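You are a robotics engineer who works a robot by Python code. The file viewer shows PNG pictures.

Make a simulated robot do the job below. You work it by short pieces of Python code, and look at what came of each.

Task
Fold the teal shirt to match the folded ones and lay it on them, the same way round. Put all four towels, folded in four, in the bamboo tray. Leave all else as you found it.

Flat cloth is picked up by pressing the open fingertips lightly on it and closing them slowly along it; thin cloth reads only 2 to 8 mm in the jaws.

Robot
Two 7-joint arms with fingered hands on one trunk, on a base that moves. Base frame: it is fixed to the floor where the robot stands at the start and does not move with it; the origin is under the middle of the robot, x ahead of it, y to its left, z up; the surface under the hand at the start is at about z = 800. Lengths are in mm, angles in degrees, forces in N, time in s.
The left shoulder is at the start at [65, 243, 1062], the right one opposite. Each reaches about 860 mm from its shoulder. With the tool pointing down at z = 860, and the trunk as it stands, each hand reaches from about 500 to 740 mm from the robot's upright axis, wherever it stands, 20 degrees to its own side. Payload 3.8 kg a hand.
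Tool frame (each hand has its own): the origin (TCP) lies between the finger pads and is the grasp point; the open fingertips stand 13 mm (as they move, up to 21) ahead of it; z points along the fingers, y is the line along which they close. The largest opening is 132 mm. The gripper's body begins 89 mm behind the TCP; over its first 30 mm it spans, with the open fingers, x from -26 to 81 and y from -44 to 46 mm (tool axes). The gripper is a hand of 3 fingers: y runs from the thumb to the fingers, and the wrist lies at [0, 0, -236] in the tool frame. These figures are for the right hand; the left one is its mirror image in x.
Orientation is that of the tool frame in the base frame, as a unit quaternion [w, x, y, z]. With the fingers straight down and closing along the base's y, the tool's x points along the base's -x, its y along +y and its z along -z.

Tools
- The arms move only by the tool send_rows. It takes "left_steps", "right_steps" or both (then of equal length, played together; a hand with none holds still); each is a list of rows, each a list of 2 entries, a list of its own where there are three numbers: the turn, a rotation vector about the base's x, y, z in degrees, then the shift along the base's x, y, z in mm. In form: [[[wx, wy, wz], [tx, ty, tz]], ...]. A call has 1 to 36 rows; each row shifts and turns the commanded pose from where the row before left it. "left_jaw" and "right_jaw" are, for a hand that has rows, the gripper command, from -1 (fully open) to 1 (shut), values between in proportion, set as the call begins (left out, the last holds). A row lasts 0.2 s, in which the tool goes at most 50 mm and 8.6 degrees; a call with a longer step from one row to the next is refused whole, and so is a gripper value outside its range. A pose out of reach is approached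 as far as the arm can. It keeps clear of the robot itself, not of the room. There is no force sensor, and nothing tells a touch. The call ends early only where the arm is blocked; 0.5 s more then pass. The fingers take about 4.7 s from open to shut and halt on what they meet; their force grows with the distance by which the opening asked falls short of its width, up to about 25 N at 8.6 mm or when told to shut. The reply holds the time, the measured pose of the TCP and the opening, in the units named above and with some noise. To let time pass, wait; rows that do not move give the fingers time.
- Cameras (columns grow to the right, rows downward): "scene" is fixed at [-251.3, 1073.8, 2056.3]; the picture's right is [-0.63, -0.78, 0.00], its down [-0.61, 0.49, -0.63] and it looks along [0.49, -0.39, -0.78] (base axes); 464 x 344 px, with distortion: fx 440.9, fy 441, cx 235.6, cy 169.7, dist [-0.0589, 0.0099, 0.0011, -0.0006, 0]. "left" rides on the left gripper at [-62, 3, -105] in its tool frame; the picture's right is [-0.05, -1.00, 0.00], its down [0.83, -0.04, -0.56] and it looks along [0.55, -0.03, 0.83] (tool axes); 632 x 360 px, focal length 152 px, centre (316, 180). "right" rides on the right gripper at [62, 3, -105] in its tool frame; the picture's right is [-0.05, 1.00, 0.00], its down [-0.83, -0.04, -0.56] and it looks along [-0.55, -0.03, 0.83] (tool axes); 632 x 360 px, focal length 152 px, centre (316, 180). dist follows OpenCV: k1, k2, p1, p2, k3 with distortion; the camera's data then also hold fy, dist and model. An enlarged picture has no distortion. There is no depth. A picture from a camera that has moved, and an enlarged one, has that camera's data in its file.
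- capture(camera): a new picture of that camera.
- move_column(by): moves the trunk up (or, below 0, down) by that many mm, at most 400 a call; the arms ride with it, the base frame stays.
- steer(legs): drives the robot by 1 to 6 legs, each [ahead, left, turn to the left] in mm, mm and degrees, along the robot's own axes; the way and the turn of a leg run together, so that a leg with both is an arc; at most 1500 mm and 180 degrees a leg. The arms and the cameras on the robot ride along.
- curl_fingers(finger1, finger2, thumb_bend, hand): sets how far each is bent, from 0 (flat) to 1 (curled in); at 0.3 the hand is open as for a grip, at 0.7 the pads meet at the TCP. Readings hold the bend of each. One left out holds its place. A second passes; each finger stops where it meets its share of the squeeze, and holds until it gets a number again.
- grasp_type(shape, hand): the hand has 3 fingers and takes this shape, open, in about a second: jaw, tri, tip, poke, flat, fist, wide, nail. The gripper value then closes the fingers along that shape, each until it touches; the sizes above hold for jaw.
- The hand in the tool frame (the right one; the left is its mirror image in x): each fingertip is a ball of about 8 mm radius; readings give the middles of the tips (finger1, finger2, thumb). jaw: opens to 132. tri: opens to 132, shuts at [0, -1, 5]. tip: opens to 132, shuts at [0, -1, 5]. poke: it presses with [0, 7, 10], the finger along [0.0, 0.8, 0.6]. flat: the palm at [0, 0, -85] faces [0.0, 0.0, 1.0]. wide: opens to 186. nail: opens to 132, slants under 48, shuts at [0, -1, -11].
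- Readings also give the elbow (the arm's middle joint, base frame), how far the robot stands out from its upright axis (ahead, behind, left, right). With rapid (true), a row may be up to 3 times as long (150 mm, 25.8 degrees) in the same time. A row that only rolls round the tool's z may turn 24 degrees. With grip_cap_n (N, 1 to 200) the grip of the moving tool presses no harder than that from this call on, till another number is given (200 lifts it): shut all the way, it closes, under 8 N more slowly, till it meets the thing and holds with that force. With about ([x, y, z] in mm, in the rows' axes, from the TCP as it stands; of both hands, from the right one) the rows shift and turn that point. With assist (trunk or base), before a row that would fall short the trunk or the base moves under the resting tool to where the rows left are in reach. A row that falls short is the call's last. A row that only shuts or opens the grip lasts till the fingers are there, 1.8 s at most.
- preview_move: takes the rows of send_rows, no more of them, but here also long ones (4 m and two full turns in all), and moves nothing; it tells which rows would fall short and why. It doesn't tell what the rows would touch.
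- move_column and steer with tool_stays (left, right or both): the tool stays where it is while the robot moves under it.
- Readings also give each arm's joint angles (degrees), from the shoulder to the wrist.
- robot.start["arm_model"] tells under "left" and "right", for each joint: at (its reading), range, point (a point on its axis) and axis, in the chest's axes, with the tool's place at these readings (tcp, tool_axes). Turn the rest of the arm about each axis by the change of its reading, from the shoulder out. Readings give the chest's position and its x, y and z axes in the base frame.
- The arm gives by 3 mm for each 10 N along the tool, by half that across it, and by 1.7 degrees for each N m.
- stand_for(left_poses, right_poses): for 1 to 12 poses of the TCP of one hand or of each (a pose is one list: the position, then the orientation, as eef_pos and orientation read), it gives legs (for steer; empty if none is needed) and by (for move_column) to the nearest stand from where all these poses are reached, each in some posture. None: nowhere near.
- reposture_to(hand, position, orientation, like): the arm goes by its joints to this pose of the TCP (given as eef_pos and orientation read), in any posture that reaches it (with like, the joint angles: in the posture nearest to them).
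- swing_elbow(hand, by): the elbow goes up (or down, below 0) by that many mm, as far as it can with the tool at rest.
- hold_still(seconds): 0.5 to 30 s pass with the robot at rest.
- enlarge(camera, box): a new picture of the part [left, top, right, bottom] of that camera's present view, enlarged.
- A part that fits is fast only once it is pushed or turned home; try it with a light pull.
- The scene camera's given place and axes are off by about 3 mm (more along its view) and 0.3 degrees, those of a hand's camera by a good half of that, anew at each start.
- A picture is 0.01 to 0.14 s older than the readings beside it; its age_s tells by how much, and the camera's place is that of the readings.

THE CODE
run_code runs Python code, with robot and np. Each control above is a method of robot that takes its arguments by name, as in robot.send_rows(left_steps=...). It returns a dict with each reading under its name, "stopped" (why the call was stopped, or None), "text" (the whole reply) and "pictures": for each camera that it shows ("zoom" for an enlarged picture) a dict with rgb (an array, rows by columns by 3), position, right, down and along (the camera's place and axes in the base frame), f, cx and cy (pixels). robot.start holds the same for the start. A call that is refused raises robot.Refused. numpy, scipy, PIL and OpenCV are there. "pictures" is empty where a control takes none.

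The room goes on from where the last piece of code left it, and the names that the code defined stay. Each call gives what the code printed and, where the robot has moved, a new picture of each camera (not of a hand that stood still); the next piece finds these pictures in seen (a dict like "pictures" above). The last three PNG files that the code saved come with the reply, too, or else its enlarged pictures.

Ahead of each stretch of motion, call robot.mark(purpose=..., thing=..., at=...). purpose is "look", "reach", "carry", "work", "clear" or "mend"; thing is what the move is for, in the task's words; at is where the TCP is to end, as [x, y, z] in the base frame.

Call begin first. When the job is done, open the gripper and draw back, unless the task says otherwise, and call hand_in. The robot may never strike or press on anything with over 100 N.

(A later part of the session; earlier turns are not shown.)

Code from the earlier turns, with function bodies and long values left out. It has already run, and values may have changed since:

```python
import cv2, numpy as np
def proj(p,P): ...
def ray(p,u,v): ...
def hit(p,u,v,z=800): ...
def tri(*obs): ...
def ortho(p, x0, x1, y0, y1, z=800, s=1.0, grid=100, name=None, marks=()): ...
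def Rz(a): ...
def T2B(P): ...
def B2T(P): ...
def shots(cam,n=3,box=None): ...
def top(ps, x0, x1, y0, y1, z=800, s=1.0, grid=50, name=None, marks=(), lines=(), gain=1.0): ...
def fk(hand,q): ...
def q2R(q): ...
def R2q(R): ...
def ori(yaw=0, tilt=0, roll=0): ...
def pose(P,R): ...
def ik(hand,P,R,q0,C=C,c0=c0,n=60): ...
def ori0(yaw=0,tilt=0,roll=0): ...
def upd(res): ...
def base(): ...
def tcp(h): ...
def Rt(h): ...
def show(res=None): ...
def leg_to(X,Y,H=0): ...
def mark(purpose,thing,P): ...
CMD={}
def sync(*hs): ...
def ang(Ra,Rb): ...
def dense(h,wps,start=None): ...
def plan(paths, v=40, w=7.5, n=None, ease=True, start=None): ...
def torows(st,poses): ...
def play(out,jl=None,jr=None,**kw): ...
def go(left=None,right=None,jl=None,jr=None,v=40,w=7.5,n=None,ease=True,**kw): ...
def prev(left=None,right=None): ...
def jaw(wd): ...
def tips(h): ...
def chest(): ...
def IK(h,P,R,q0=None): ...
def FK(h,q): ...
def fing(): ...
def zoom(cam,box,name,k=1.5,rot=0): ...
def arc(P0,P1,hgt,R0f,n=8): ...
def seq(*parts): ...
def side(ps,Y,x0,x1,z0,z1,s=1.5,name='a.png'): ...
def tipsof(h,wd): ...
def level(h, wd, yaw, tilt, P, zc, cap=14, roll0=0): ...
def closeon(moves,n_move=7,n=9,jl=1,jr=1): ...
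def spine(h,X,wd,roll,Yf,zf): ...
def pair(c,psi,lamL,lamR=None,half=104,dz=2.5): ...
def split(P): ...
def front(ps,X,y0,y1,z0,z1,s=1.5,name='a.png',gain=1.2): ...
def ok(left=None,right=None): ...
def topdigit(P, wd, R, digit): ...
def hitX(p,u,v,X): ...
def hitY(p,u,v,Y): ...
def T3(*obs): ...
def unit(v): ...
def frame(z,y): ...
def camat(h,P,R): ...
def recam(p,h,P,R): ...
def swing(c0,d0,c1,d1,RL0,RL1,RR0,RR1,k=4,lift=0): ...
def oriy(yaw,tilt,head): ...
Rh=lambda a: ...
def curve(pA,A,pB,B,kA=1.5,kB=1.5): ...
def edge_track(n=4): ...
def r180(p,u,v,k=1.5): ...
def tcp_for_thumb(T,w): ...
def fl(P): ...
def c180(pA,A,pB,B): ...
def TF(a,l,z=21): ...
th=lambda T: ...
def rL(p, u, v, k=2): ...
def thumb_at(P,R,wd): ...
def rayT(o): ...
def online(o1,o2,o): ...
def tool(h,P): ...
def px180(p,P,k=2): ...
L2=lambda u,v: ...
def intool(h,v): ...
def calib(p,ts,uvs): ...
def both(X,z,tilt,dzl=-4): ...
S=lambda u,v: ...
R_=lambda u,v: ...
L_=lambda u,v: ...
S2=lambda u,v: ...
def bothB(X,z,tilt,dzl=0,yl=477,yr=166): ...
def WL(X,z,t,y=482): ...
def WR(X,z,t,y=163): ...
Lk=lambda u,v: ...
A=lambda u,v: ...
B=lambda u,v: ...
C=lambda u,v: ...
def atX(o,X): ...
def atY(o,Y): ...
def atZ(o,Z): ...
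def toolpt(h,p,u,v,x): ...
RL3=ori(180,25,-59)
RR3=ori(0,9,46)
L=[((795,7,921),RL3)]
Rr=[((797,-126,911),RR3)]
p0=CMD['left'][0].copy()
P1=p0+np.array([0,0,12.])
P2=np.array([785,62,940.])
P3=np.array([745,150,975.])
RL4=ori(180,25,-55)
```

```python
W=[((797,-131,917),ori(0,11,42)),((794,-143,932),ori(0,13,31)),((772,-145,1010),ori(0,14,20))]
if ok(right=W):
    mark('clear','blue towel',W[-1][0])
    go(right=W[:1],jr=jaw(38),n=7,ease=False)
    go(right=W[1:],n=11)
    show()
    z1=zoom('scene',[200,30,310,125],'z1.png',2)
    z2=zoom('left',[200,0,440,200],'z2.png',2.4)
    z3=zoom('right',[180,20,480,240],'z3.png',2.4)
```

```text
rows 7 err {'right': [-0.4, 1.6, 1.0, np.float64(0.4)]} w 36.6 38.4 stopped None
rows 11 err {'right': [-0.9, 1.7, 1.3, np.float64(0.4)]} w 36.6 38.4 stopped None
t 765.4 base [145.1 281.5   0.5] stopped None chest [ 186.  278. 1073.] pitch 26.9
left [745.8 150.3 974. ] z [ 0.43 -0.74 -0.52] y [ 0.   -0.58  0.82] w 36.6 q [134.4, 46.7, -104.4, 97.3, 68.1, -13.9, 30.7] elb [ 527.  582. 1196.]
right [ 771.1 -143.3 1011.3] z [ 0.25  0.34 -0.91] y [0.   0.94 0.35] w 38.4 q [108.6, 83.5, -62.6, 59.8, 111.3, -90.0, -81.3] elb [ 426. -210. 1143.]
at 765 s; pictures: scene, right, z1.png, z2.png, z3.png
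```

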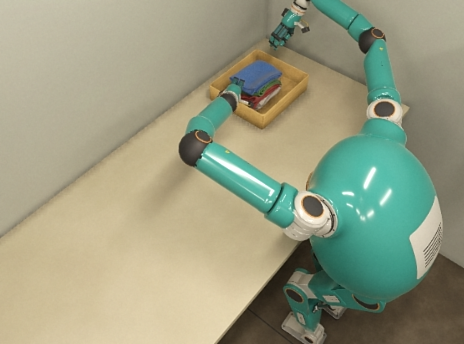

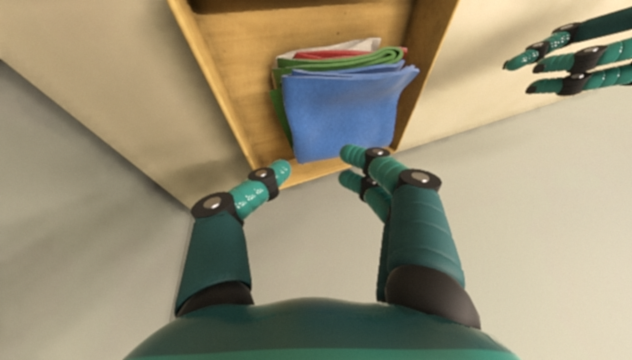

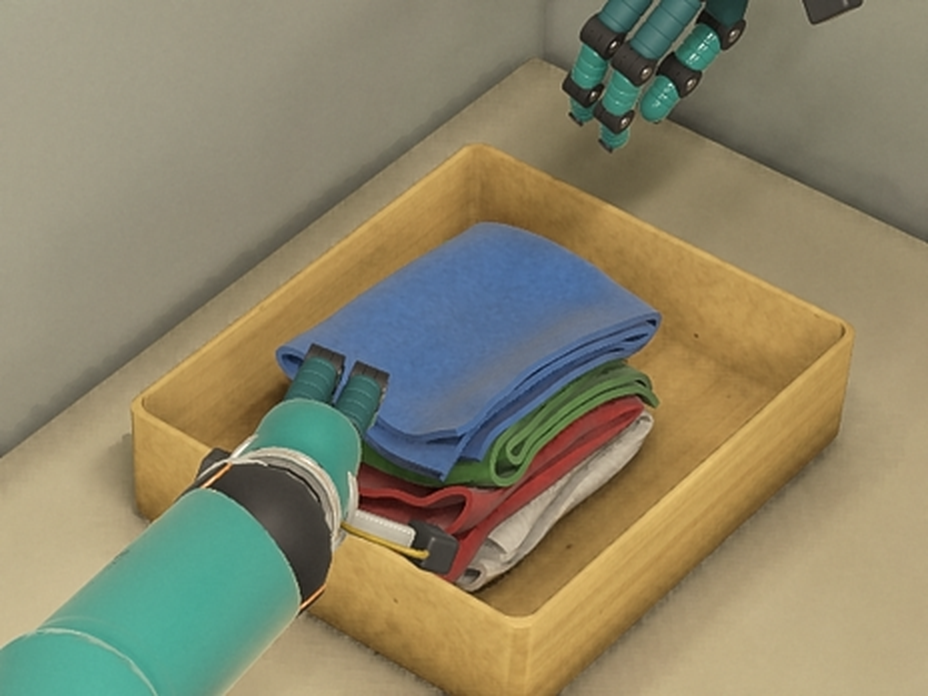

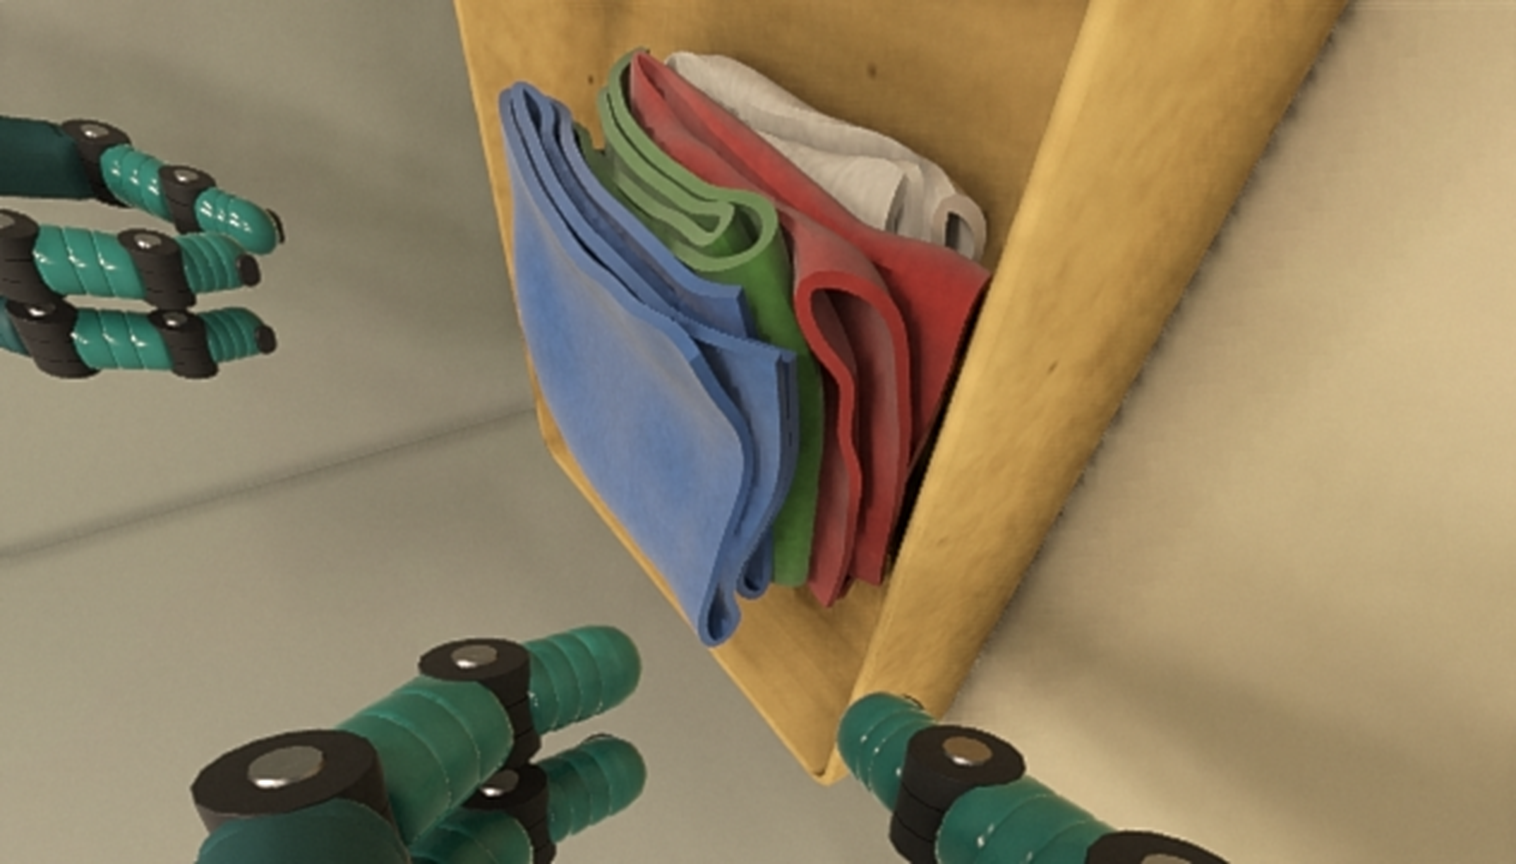

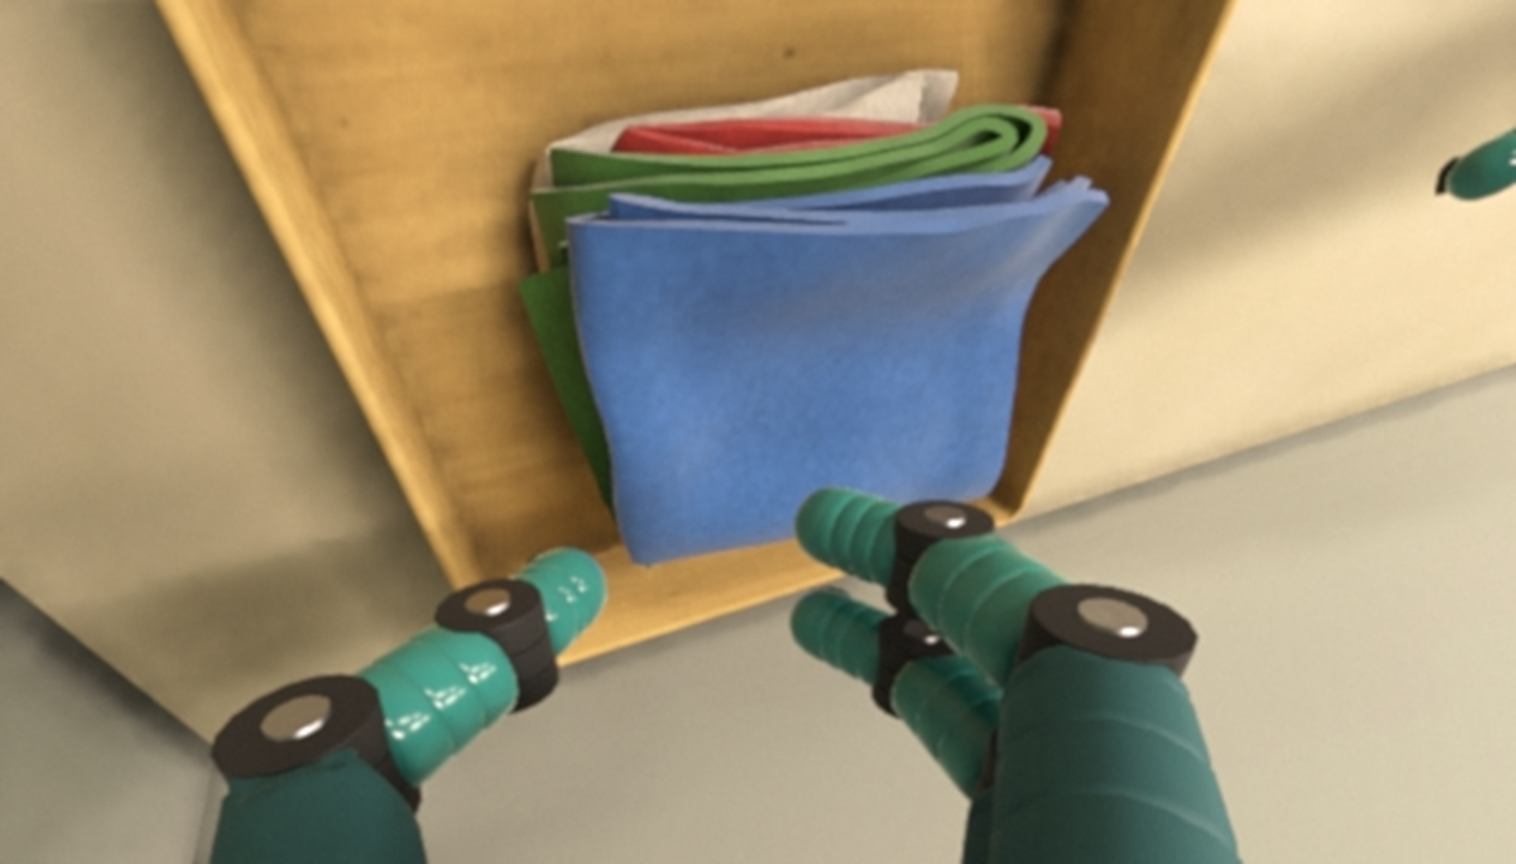

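```python
L=[((660,290,1020),ori(180,25,-42))];Rr=[((665,-140,1050),ori(0,20,22))]
if ok(left=L,right=Rr):
    mark('clear','towels',L[-1][0])
    go(left=L,right=Rr,jl=-1,jr=-1,n=16)
    show()
    z1=zoom('scene',[200,30,310,125],'z1.png',2)
    for c in('scene','left','right'):
        p=robot.capture(camera=c)['pictures'][c]
        print(c,np.round(proj(p,T2B(np.array([600,1555,850.]))),0))
```

```text
rows 16 err {'left': [-0.6, -0.7, -0.6, np.float64(0.3)], 'right': [-0.5, 2.1, 0.4, np.float64(0.1)]} w 131.1 130.8 stopped None
t 769.1 base [145.1 281.5   0.5] stopped None chest [ 186.  278. 1073.] pitch 26.9
left [ 659.4  289.3 1019.4] z [ 0.42 -0.61 -0.67] y [ 0.   -0.74  0.67] w 131.1 q [151.9, 71.4, -112.6, 122.3, 92.4, -26.3, 6.6] elb [ 435.  692. 1262.]
right [ 664.5 -137.9 1050.4] z [ 0.34  0.35 -0.87] y [0.   0.93 0.37] w 130.8 q [101.6, 108.5, -57.8, 92.0, 122.2, -79.9, -71.9] elb [ 299. -260. 1171.]
scene [-97. 480.]
left [-1.0000000e+04  9.5527938e+07]
right [754. -48.]
at 769 s; pictures: scene, right, left, z1.png
```

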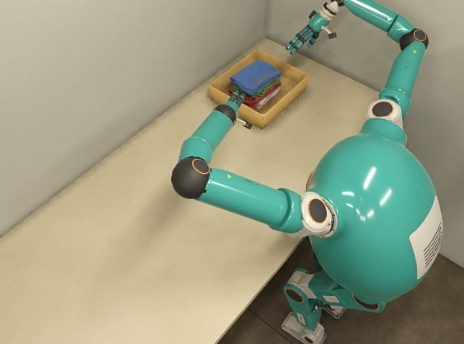

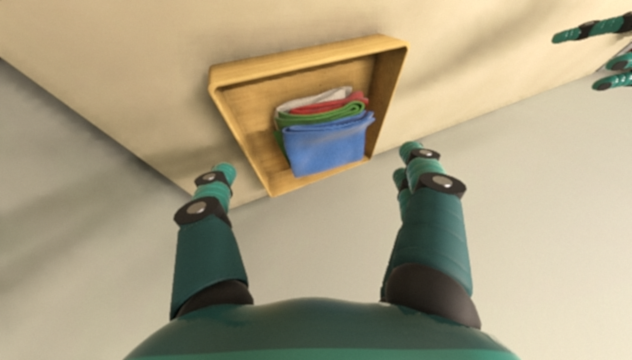

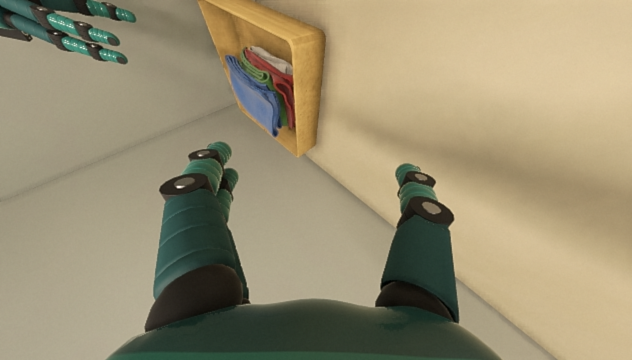

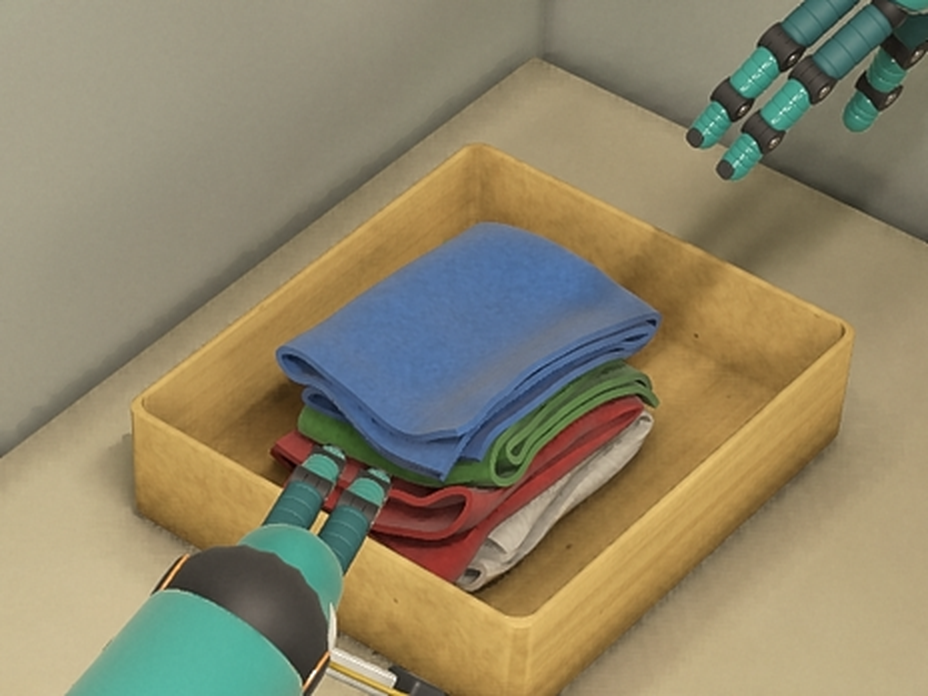

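Request:
hand_in()

```text
Handed in.
```

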